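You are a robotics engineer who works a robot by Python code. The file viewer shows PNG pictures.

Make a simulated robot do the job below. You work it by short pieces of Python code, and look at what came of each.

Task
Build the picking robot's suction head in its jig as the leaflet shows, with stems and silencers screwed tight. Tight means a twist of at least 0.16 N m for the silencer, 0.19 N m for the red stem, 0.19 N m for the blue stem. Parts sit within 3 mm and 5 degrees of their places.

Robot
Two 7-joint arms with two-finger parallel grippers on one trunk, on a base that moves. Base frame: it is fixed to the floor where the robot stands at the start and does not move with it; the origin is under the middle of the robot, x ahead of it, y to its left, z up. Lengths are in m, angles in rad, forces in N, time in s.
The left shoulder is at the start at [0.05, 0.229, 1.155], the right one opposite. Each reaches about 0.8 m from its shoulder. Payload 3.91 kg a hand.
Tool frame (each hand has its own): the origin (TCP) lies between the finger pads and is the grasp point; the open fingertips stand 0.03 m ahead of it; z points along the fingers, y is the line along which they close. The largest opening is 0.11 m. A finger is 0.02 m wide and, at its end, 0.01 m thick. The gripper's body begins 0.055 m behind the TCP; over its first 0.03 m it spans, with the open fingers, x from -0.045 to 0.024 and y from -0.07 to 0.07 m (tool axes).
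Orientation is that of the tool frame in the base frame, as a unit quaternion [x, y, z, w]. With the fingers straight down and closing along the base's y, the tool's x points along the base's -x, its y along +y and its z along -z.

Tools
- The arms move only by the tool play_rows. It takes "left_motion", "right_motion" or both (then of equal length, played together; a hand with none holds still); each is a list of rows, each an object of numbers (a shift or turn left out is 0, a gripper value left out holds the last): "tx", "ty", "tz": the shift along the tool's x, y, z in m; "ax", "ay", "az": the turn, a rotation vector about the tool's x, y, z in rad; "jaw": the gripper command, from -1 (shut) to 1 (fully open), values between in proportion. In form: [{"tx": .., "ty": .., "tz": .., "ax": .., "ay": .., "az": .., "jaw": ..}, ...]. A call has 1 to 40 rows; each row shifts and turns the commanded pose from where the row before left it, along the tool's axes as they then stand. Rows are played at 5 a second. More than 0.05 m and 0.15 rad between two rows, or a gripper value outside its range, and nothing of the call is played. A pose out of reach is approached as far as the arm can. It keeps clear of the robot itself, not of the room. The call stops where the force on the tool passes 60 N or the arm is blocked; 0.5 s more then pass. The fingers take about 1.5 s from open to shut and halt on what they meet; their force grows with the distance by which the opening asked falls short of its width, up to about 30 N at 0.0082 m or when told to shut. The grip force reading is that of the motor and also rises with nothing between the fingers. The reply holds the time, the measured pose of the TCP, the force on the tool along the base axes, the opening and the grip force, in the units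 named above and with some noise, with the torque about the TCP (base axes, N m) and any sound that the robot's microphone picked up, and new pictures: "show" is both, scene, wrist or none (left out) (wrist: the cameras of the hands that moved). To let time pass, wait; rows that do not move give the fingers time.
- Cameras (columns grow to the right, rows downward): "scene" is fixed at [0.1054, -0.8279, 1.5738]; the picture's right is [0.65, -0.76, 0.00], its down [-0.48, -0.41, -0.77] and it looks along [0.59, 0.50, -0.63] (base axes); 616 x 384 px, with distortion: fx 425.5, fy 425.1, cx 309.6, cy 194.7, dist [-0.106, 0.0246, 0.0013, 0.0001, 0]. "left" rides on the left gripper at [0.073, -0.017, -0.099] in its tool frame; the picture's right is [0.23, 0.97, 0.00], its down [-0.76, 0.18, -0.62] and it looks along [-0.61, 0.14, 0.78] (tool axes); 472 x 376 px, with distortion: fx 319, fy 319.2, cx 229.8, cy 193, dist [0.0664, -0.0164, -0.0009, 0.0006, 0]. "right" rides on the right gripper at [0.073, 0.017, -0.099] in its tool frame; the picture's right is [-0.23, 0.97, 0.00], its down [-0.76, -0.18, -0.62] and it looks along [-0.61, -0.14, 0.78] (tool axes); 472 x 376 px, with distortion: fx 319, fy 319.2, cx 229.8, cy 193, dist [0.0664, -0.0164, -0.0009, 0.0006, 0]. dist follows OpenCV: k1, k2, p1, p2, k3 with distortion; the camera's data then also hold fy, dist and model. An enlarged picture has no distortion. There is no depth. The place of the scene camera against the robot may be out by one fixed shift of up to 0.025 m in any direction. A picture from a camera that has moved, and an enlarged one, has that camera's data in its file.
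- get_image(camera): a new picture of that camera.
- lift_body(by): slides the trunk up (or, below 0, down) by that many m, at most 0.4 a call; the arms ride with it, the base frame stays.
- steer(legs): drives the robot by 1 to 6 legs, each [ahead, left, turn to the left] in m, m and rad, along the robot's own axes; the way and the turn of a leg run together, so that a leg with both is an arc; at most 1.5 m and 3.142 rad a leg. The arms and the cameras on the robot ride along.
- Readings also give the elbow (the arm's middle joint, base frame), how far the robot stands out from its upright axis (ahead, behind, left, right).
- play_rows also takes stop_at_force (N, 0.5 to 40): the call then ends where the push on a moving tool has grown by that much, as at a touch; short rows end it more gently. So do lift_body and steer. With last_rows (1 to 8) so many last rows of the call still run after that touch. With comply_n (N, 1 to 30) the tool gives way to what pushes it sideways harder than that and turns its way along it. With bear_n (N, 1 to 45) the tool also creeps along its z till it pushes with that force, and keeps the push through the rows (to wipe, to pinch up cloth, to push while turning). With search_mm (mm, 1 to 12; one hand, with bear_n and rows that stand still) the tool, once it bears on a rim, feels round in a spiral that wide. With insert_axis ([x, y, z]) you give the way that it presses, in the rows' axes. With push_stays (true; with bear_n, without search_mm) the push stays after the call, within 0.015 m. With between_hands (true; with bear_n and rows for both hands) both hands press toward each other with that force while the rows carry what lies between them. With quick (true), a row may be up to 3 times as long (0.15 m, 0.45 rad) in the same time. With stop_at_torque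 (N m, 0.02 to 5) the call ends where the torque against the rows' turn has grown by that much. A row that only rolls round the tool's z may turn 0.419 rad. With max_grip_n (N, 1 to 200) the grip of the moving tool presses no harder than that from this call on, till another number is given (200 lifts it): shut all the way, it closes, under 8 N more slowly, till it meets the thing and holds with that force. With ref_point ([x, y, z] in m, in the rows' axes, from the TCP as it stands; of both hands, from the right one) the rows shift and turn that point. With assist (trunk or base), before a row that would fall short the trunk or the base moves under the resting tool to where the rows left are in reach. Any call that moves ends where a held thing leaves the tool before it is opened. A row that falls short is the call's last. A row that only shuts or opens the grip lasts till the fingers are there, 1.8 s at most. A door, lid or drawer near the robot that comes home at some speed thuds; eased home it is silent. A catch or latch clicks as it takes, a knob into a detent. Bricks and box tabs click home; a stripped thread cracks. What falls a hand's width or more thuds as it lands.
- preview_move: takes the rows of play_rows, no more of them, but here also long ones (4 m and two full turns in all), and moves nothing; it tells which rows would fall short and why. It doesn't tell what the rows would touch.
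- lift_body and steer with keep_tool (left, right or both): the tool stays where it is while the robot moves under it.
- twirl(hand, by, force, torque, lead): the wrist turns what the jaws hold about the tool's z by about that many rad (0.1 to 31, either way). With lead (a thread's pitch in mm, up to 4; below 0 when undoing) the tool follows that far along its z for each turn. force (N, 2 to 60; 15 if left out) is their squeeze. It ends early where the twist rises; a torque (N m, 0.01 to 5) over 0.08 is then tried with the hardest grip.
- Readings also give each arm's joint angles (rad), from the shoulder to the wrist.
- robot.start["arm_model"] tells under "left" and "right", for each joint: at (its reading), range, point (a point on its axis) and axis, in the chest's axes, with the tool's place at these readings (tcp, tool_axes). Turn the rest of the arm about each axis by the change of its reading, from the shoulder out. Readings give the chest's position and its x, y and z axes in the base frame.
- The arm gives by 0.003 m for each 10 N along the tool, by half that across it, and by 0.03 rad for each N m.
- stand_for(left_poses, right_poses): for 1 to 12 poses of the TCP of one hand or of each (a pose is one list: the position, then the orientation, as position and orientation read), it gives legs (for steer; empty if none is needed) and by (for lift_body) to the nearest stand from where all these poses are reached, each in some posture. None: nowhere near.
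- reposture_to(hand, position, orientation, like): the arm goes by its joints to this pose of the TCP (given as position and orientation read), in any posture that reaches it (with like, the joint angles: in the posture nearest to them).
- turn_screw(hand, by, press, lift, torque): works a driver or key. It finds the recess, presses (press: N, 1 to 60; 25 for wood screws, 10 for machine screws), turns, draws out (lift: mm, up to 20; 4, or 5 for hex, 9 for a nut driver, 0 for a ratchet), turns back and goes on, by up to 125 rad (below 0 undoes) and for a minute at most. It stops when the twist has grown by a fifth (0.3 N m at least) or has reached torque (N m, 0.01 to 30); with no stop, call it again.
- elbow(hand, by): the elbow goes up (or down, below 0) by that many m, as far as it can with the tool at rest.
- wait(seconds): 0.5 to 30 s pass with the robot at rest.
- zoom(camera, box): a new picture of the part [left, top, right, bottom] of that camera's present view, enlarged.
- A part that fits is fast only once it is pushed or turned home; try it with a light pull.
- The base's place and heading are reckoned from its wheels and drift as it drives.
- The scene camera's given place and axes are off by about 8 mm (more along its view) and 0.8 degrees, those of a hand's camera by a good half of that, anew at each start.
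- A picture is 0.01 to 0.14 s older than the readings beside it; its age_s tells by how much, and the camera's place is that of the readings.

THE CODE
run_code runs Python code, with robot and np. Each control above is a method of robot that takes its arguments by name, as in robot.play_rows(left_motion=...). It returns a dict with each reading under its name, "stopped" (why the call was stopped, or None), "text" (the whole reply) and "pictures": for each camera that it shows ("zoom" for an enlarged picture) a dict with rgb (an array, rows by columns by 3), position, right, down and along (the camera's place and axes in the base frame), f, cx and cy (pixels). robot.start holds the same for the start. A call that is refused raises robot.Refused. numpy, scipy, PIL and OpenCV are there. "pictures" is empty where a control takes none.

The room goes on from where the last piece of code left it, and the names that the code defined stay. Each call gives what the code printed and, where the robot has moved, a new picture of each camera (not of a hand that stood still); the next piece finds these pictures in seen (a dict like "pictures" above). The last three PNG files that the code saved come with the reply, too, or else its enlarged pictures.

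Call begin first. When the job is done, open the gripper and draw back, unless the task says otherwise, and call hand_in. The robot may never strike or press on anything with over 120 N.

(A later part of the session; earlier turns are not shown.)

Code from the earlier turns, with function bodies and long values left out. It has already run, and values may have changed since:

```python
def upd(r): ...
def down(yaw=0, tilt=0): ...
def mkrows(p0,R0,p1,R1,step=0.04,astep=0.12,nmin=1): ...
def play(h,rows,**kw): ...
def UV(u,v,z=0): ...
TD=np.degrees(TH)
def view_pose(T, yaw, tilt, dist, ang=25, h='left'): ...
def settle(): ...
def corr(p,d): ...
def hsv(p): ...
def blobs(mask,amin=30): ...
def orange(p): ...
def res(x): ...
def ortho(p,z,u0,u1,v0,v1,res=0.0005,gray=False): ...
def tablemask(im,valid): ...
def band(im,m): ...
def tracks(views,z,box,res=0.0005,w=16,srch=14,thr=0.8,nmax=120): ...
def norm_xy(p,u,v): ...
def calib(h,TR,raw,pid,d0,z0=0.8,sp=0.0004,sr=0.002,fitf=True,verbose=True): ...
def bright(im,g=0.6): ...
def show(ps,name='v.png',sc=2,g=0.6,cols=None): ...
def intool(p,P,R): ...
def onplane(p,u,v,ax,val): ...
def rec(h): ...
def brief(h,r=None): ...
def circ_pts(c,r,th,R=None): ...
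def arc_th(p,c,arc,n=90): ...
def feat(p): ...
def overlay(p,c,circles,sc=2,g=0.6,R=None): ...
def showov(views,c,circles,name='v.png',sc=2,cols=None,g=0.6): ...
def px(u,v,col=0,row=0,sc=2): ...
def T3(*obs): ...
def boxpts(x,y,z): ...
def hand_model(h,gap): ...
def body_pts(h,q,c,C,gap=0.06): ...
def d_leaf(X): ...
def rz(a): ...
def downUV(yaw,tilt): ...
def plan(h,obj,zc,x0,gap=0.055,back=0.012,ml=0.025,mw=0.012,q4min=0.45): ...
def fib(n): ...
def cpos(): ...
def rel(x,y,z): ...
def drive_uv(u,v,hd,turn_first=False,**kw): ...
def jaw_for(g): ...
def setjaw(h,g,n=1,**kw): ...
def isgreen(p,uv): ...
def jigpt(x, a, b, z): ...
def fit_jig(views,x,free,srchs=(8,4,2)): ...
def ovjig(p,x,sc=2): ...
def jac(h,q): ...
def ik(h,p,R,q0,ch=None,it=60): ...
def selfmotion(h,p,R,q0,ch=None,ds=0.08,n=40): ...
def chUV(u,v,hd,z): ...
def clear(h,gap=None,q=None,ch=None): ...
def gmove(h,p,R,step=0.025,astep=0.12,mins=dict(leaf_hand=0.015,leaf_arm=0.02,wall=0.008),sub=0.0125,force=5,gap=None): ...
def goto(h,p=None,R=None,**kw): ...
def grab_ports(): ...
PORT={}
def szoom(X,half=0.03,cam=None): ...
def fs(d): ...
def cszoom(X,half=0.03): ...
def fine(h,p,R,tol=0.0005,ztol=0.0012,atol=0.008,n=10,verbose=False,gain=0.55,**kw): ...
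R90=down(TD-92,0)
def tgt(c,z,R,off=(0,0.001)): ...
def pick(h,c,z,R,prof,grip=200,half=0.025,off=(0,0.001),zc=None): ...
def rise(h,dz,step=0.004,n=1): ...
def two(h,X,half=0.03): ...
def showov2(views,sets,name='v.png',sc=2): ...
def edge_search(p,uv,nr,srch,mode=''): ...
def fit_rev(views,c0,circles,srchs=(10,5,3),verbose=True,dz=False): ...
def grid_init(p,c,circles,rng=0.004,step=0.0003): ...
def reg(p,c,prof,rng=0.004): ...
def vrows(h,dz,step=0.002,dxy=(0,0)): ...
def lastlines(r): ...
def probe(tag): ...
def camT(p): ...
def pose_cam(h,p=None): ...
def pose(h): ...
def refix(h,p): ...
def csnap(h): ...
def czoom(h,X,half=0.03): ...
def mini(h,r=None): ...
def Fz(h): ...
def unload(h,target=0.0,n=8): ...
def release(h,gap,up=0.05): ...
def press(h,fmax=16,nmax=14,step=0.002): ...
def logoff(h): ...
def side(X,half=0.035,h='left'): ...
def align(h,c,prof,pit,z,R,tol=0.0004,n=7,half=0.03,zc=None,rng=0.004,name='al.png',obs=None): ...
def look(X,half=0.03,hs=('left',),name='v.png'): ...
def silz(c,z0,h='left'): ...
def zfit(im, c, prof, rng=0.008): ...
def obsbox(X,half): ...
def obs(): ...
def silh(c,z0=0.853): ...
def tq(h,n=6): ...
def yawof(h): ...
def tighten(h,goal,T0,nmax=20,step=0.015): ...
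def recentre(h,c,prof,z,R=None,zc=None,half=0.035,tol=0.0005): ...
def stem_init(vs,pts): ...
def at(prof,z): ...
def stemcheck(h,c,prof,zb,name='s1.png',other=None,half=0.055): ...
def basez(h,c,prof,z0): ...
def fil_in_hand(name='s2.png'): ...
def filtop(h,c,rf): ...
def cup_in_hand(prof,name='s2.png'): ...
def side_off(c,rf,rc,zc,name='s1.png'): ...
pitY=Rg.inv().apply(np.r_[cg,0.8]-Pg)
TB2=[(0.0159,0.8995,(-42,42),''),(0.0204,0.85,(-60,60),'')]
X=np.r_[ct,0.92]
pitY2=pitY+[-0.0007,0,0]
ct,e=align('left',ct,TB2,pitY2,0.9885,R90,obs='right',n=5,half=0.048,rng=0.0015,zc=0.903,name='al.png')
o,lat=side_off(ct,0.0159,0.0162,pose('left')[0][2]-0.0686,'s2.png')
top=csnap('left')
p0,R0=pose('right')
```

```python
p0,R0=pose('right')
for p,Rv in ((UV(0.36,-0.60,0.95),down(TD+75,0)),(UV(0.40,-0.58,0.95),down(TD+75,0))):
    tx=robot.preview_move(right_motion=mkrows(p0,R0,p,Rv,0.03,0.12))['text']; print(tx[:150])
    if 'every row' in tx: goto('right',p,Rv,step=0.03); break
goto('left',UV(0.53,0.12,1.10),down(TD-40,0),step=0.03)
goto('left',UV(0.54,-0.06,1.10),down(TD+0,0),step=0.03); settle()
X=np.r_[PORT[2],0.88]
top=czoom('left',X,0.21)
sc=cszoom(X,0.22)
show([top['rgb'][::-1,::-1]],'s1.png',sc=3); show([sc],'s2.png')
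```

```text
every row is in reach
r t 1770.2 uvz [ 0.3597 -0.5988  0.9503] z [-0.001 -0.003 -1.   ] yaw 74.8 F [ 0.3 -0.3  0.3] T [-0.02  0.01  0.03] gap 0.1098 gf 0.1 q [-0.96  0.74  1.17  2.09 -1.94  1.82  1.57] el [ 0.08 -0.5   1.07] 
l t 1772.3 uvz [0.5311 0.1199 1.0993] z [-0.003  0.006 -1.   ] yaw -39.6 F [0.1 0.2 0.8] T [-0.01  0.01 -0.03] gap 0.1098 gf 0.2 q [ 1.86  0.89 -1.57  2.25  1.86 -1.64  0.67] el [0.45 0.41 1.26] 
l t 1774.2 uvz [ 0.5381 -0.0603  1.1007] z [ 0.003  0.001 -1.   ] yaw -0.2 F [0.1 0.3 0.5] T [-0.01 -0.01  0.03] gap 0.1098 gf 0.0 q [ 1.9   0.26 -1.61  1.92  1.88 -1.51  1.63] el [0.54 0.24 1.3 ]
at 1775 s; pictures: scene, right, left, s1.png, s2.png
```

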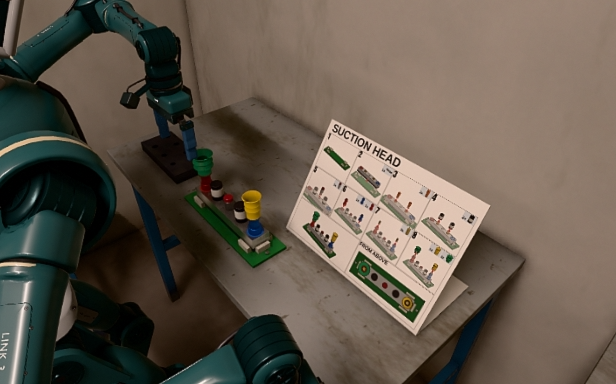

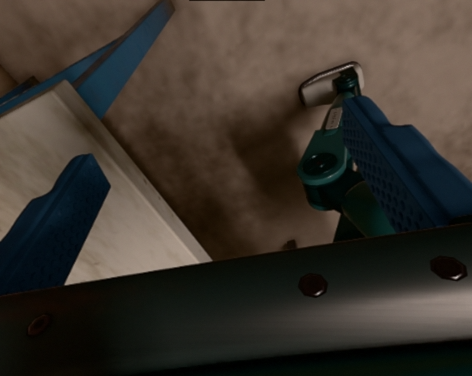

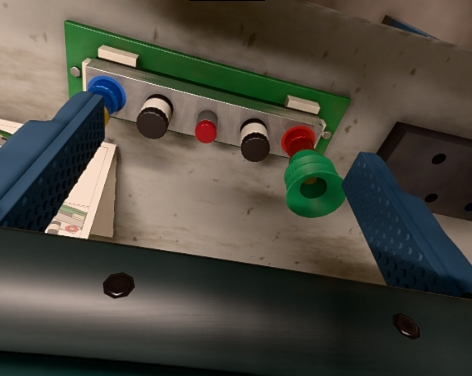

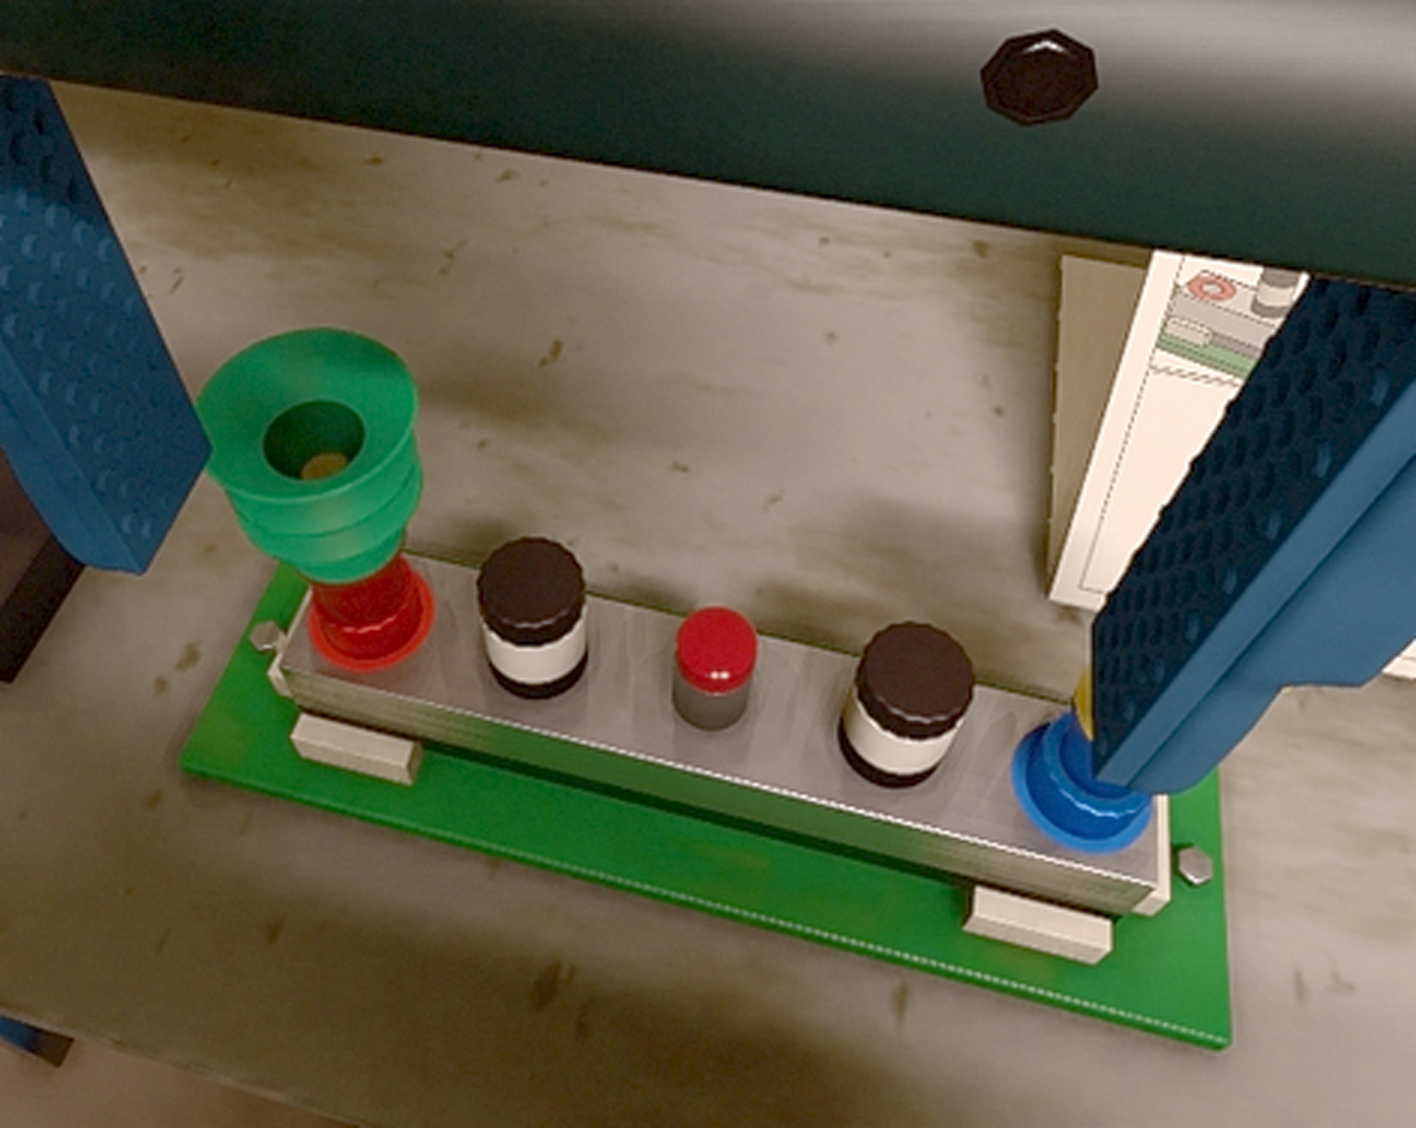

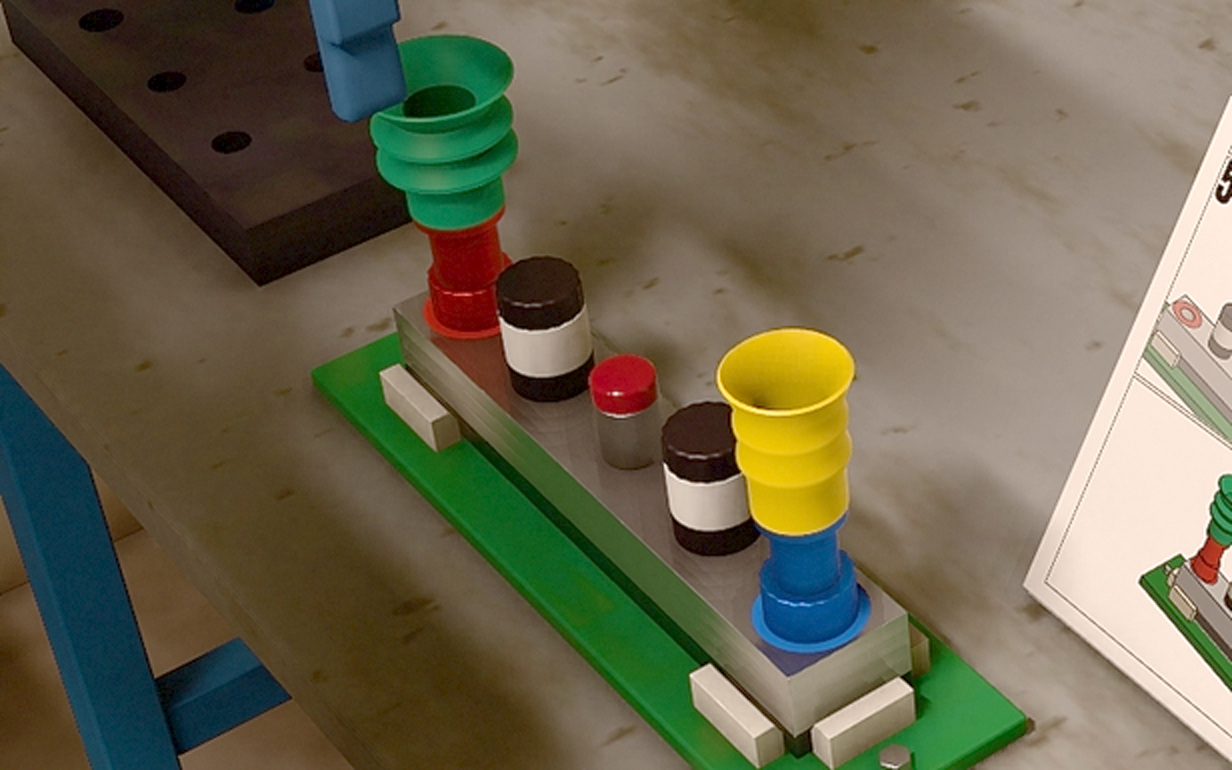

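```python
goto('left',UV(0.53,0.12,1.10),down(TD-40,0),step=0.03)
goto('left',UV(0.47,0.38,1.08),R90,step=0.03)
r=upd(robot.wait(seconds=3)); print(lastlines(r)); brief('left'); brief('right')
z=robot.zoom(camera='scene',box=[170,130,360,280])['pictures']['zoom']
show([z],'s1.png')
```

```text
l t 1776.5 uvz [0.5308 0.1202 1.1007] z [-0.001 -0.007 -1.   ] yaw -39.9 F [ 0.2 -0.9 -0.3] T [-0.02  0.02  0.  ] gap 0.1098 gf 0.0 q [ 1.83  0.9  -1.53  2.25  1.85 -1.65  0.66] el [0.45 0.41 1.26] 
l t 1778.7 uvz [0.4676 0.3807 1.0808] z [ 0.005  0.001 -1.   ] yaw -91.8 F [-0.   0.1  0.2] T [ 0.    0.   -0.02] gap 0.1098 gf 0.1 q [ 1.72  1.81 -1.44  2.23  1.71 -1.81 -1.17] el [0.2  0.49 1.2 ] 

l t 1781.7 uvz [0.4672 0.3805 1.0807] z [ 0.007  0.004 -1.   ] yaw -91.7 F [ 0.2 -0.1  0.1] T [-0.01  0.05  0.03] gap 0.1098 gf 0.2 q [ 1.72  1.81 -1.44  2.23  1.71 -1.81 -1.17] el [0.2  0.49 1.2 ] 
r t 1781.7 uvz [ 0.3588 -0.5987  0.9513] z [ 0.001 -0.003 -1.   ] yaw 74.9 F [-0.3  0.3  0.2] T [-0.01  0.01  0.03] gap 0.1098 gf 0.0 q [-0.96  0.75  1.18  2.09 -1.93  1.82  1.58] el [ 0.09 -0.51  1.07]
at 1782 s; pictures: scene, left, s1.png
```

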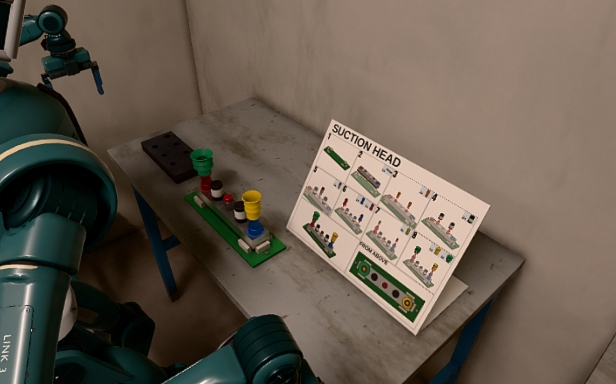

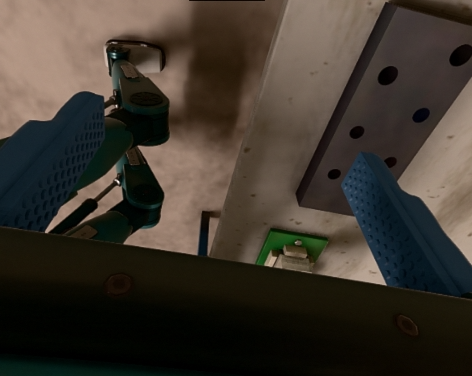

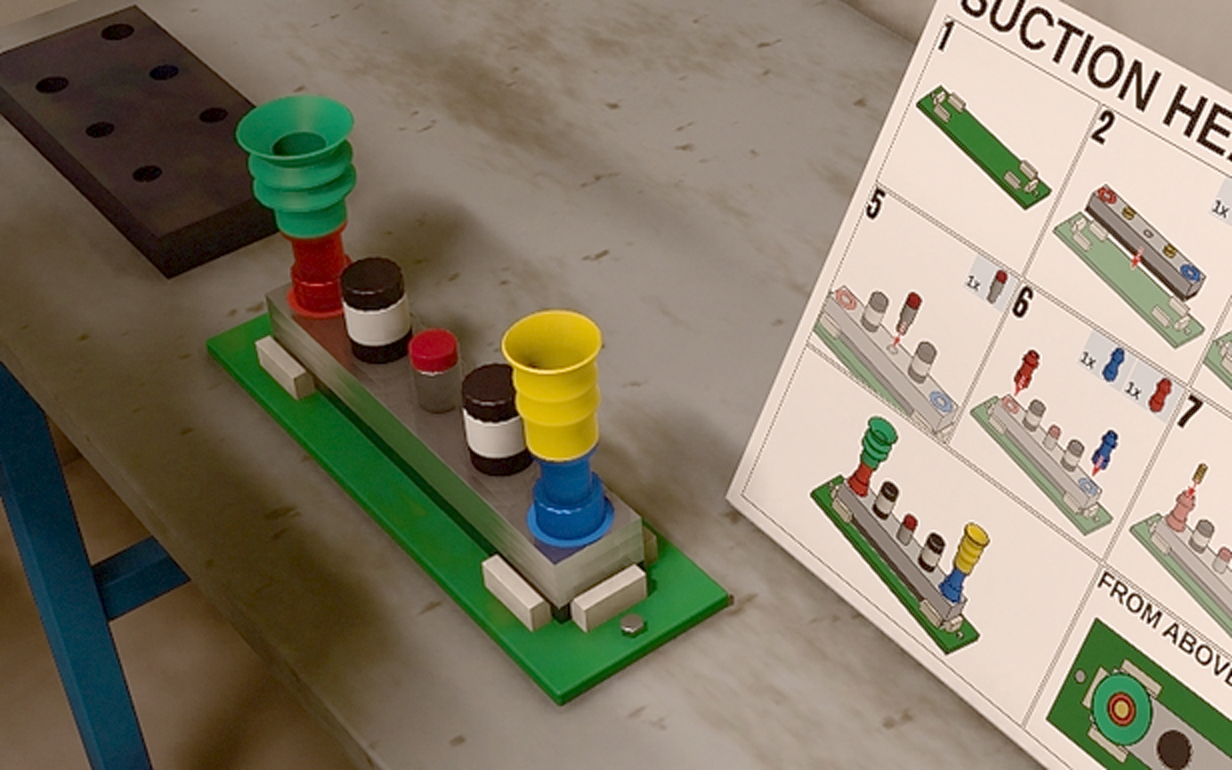

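Request:
hand_in()

```text
Handed in.
```

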